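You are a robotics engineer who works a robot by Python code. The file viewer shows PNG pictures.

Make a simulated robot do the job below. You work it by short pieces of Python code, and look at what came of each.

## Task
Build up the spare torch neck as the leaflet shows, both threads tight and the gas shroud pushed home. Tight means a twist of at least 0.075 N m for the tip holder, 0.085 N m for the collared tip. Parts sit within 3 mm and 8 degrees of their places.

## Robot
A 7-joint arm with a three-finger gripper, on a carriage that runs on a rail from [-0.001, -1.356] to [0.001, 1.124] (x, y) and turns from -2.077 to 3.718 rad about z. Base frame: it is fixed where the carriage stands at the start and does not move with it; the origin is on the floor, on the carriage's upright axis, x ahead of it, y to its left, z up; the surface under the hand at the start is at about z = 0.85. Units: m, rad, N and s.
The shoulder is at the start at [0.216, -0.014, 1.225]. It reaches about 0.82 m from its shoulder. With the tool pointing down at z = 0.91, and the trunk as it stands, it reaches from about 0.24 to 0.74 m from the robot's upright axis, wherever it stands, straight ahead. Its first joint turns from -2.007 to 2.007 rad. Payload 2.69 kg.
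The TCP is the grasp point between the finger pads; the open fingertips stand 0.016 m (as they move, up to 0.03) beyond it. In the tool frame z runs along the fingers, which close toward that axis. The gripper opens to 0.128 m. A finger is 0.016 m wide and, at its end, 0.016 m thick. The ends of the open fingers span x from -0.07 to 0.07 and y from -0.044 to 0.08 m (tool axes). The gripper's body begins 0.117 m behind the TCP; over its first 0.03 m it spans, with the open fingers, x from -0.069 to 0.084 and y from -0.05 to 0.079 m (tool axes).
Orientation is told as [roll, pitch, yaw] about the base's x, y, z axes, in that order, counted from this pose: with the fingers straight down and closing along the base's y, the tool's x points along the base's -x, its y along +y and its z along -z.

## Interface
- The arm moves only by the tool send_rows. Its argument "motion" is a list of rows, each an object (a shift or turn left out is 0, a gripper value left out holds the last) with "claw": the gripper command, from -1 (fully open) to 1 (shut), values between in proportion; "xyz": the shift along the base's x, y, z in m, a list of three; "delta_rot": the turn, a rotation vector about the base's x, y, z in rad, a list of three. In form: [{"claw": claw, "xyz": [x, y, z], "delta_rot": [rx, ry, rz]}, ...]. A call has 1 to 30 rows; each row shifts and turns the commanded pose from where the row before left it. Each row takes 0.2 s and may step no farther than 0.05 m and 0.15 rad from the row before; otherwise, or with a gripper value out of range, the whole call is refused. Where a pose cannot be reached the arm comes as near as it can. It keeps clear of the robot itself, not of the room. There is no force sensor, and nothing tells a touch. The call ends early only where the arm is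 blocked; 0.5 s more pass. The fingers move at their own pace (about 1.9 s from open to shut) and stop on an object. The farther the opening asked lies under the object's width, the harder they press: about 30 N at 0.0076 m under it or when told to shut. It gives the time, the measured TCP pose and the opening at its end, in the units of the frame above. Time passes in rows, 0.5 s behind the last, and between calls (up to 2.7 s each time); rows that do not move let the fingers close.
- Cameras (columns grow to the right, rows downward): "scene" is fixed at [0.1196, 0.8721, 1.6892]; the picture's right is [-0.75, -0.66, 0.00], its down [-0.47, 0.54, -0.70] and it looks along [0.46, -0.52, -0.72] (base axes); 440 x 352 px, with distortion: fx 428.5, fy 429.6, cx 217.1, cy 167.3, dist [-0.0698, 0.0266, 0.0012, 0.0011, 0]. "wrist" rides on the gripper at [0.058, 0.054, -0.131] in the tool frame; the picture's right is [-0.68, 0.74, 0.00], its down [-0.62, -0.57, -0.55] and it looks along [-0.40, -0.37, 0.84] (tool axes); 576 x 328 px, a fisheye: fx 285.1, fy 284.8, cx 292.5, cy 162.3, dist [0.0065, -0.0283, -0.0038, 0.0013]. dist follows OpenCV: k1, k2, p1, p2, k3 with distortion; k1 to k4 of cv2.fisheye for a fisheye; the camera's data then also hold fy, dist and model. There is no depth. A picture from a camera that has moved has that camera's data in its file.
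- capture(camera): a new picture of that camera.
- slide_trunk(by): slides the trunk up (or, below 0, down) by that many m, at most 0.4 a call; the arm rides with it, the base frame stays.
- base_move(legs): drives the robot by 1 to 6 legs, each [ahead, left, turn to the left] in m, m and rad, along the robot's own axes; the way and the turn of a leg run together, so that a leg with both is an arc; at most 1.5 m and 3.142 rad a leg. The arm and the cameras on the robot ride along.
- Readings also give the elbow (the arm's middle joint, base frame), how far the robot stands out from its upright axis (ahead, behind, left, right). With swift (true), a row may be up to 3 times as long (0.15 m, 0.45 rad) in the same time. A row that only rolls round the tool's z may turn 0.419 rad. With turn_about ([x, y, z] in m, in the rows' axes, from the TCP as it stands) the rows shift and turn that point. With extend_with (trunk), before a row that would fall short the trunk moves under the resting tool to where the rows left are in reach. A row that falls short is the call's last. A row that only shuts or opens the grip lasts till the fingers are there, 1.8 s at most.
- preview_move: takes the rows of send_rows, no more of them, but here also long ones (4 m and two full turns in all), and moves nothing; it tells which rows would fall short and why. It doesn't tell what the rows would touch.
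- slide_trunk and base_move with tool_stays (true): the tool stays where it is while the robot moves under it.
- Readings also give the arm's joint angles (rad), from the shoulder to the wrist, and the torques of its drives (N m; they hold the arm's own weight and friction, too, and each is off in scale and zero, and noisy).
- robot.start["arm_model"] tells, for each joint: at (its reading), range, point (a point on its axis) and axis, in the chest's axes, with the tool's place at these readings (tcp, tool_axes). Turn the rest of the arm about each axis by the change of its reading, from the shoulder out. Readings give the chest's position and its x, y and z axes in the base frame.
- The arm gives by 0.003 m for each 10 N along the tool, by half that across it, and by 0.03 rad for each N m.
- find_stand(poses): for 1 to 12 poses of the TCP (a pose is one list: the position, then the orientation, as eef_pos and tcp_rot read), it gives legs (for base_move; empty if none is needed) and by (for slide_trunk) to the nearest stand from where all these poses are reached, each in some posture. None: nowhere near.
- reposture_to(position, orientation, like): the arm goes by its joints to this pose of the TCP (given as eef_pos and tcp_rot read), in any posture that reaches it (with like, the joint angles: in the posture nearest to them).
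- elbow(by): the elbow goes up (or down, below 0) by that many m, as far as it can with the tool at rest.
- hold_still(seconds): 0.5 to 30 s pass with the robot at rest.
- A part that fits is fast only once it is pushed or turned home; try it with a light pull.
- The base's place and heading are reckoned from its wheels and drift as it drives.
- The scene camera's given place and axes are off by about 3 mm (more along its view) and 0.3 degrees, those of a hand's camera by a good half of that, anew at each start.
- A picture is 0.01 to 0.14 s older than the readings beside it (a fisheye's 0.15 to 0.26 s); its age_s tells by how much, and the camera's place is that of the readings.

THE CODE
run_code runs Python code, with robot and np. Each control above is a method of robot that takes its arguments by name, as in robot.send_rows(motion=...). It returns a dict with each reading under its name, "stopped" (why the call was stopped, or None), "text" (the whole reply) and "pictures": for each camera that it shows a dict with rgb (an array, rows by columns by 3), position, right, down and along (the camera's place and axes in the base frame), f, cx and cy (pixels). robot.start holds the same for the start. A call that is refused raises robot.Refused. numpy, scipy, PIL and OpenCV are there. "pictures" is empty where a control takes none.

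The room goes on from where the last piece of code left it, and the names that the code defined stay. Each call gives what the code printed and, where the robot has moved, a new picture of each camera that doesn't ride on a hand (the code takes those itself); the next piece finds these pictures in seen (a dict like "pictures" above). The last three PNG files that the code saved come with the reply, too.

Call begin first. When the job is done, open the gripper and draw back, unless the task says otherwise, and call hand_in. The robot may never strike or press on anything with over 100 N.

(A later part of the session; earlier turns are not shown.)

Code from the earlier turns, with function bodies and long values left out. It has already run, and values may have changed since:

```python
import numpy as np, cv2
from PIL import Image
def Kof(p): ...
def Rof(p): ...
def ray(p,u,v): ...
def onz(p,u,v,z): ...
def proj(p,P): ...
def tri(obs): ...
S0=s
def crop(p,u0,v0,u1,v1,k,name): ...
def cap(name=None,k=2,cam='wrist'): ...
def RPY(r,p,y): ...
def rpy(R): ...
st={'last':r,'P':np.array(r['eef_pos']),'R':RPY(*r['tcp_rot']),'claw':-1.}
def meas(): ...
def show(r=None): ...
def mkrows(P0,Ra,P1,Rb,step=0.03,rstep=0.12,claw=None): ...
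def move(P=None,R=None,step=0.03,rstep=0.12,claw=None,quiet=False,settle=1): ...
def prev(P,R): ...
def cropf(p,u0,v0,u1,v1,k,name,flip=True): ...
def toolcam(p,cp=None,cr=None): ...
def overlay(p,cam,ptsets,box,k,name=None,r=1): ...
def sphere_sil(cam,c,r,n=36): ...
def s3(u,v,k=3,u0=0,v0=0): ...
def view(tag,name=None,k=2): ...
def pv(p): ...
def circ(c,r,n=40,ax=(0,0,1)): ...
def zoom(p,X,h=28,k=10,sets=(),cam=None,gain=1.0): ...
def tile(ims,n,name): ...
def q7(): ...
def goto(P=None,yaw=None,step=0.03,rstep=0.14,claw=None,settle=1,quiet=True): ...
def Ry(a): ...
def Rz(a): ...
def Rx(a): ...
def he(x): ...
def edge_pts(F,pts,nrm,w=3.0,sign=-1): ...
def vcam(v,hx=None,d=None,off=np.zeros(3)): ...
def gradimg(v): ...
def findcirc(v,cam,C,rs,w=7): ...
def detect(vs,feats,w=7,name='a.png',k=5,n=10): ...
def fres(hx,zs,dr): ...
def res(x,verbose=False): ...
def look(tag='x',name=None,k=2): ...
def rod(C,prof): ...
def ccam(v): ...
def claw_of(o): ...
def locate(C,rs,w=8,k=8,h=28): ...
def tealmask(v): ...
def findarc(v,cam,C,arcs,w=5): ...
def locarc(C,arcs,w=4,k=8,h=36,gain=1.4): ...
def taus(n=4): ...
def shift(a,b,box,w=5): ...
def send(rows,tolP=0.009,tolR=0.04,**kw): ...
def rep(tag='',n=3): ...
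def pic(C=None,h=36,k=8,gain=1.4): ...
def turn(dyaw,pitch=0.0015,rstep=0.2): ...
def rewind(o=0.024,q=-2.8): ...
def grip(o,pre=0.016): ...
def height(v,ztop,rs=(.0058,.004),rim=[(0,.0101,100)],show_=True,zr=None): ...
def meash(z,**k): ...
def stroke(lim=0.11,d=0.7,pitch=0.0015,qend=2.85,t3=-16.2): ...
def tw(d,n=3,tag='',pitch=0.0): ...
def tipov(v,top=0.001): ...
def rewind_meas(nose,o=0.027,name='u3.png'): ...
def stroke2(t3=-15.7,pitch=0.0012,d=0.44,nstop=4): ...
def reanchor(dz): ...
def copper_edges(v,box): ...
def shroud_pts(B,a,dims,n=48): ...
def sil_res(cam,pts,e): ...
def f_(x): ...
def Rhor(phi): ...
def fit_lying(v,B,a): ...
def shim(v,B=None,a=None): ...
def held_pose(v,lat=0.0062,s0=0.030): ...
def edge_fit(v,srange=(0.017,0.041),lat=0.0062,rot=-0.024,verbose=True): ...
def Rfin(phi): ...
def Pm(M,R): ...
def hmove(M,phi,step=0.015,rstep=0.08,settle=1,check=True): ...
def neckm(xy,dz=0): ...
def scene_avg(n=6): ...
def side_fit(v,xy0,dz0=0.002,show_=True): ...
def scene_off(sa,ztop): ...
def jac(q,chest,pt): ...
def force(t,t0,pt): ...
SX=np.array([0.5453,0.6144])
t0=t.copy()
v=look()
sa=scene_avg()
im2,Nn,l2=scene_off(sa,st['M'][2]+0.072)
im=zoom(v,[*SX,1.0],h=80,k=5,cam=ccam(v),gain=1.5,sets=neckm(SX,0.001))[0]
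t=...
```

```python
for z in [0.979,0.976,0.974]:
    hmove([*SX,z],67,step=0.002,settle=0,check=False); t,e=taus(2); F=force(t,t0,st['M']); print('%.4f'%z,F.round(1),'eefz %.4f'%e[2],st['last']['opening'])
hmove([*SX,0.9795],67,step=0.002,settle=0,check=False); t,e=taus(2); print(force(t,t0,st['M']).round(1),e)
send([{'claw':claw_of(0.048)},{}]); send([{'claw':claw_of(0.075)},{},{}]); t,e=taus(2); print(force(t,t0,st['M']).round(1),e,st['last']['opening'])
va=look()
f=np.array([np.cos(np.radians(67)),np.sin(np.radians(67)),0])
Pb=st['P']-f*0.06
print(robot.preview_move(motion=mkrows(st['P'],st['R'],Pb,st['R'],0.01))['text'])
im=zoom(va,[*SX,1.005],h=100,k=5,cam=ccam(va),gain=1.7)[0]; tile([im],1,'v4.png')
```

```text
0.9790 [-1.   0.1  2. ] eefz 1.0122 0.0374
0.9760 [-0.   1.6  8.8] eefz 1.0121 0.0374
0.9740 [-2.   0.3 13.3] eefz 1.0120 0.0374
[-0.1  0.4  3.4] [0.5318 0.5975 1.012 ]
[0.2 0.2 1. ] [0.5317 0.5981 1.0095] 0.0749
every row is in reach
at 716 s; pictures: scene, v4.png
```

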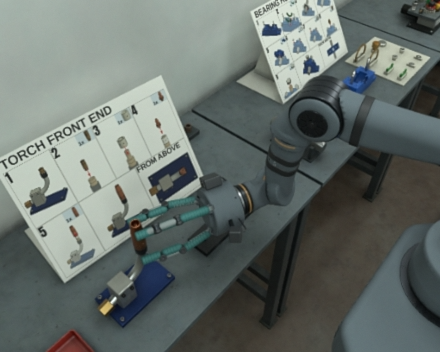

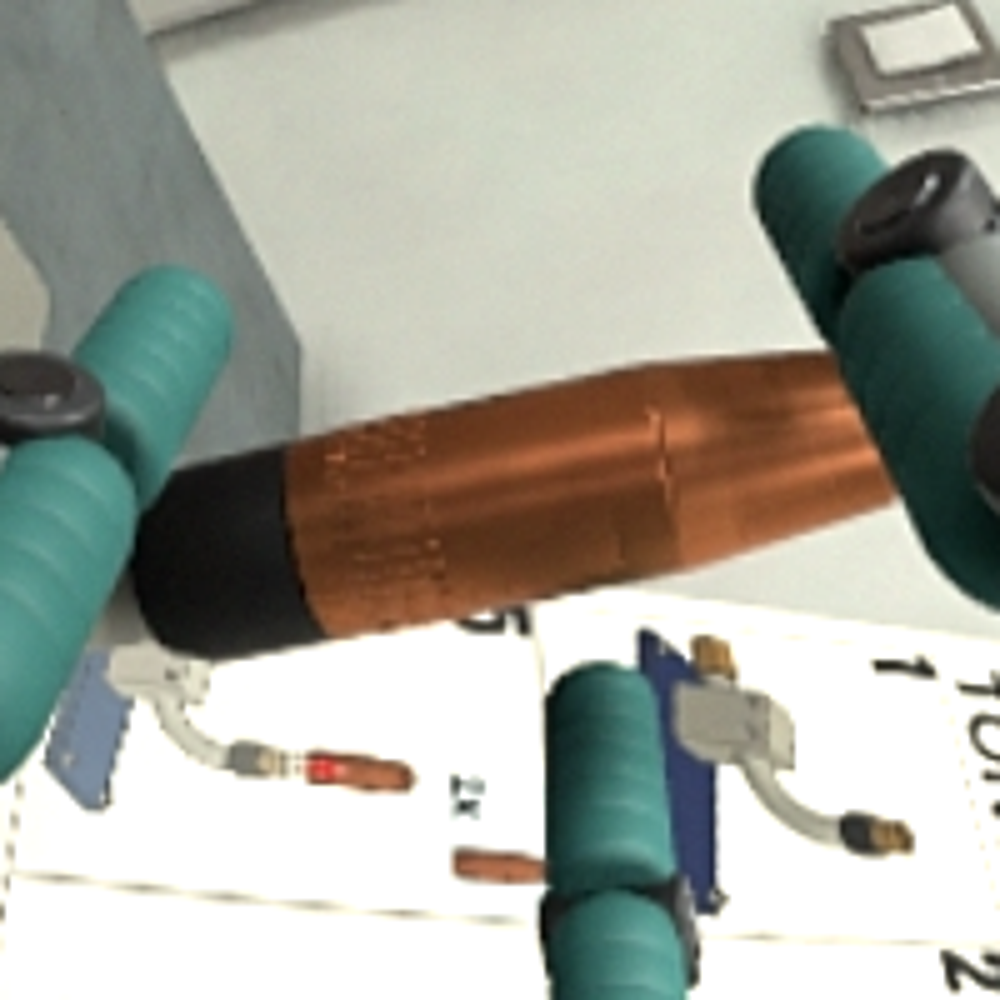

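```python
move(Pb,step=0.01,quiet=True)
vb=look()
Pc=Pb+np.array([0,0,0.16]); txt=robot.preview_move(motion=mkrows(st['P'],st['R'],Pc,st['R'],0.03))['text']; print(txt)
assert 'every row' in txt
move(Pc,quiet=True)
Rn=RPY(0,0,0.085); Pn=np.array([0.50,0.50,1.22])
txt=robot.preview_move(motion=mkrows(st['P'],st['R'],Pn,Rn,0.03,0.1))['text']; print(txt)
if 'every row' in txt:
    move(Pn,Rn,rstep=0.1,claw=-1,settle=3)
vc=look()
sf=scene_avg(3)
tile([zoom(vb,[*SX,1.0],h=70,k=6,cam=ccam(vb),gain=1.6)[0],zoom(vc,[*SX,1.02],h=35,k=12,cam=ccam(vc),gain=1.5)[0]],2,'w1.png')
a=np.hstack([S0['rgb'][60:352,:290],sf['rgb'][60:352,:290]]);Image.fromarray(a).resize((1740,876),Image.BICUBIC).save('w2.png')
```

```text
every row is in reach
every row is in reach
t 723.2 pos [0.4986, 0.4968, 1.2217] rot [0.0, -0.004, 0.08] open 0.1281 stopped None 
  q [0.55, -1.03, 0.257, 1.503, -0.499, 1.651, -0.096] tau [-0.29, 0.02, -10.68, -5.68, -0.01, 0.04, -0.09]
at 723 s; pictures: scene, w1.png, w2.png
```

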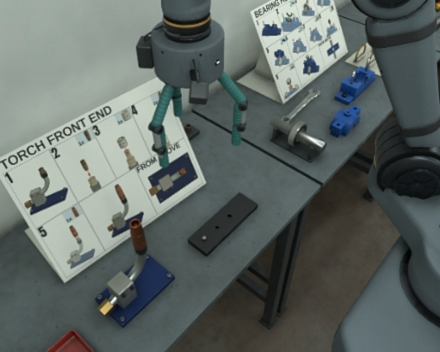

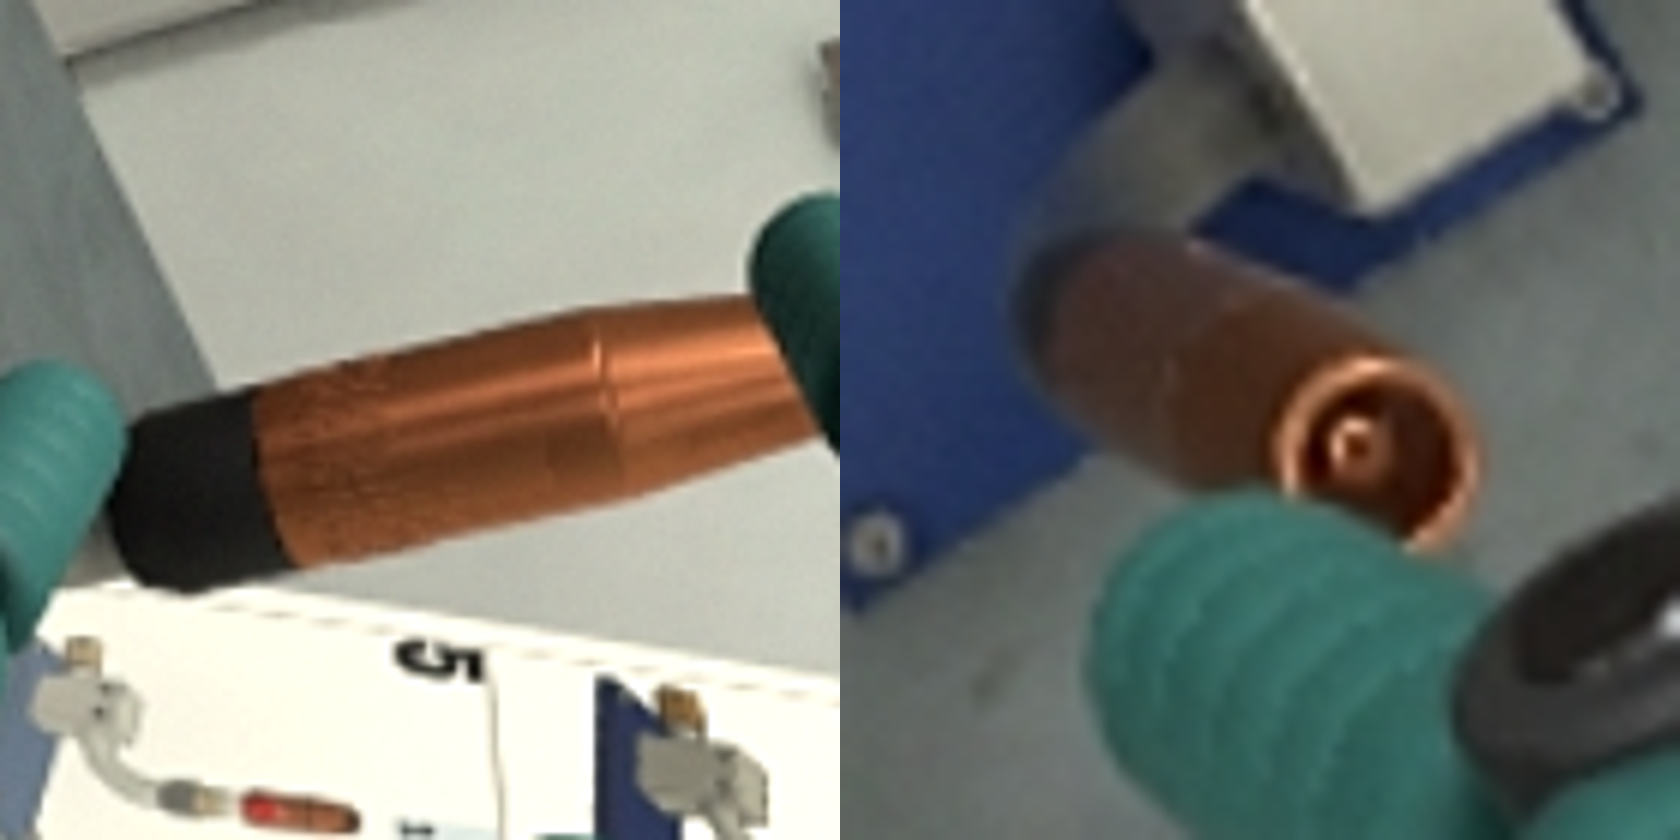

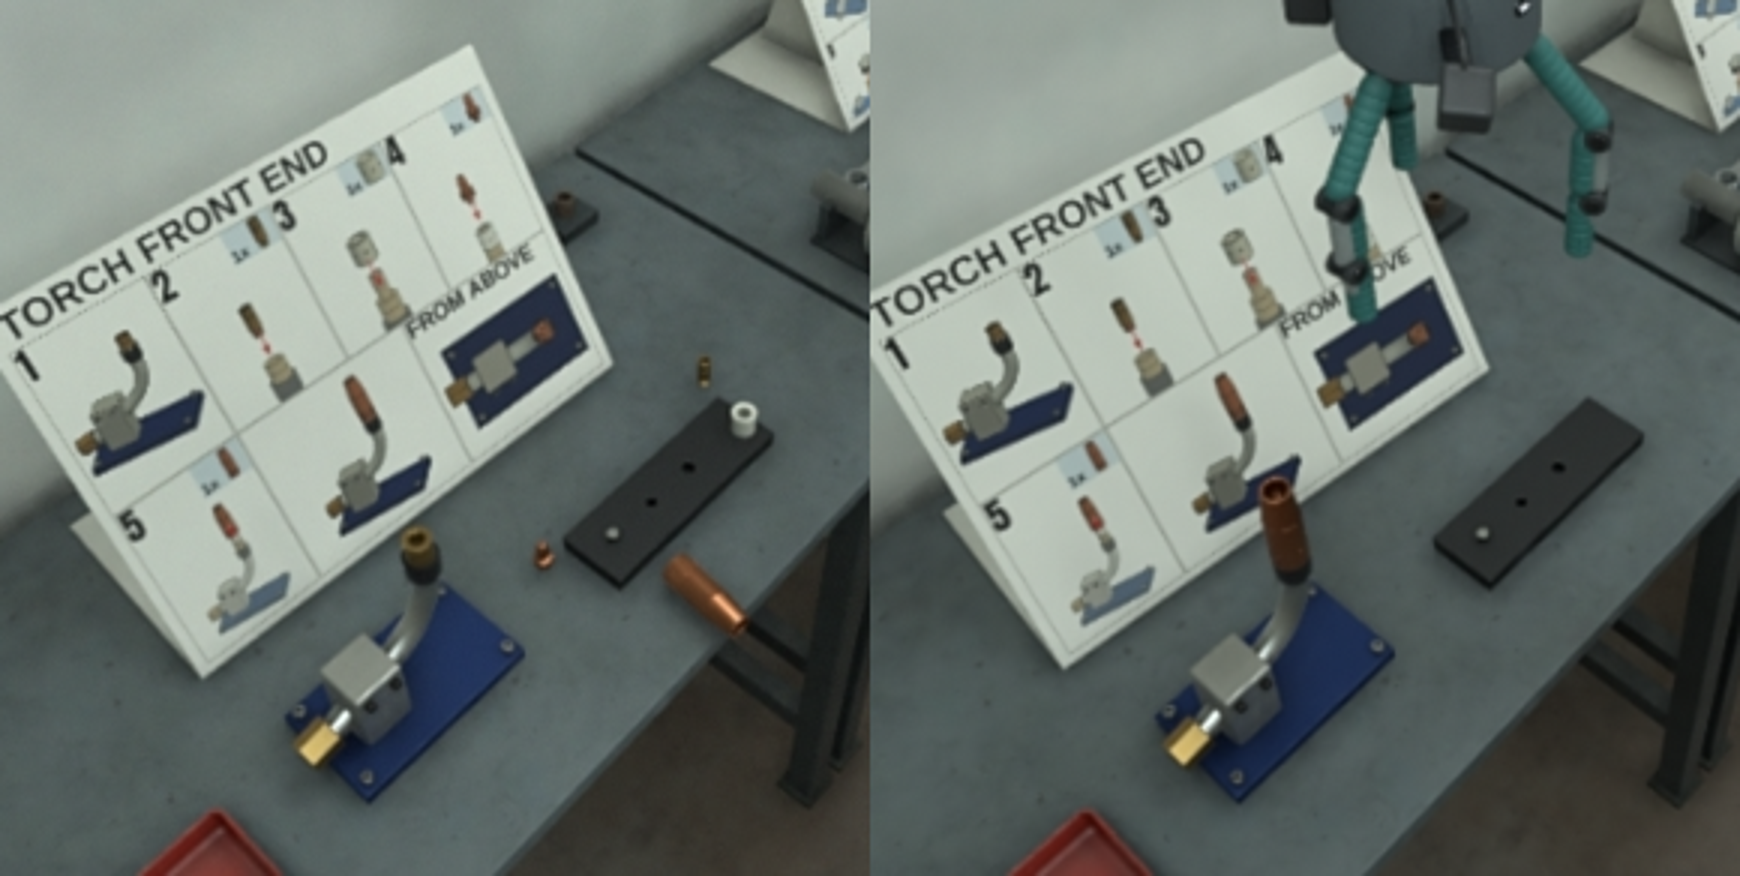

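Request:
hand_in()

```text
Handed in.
```

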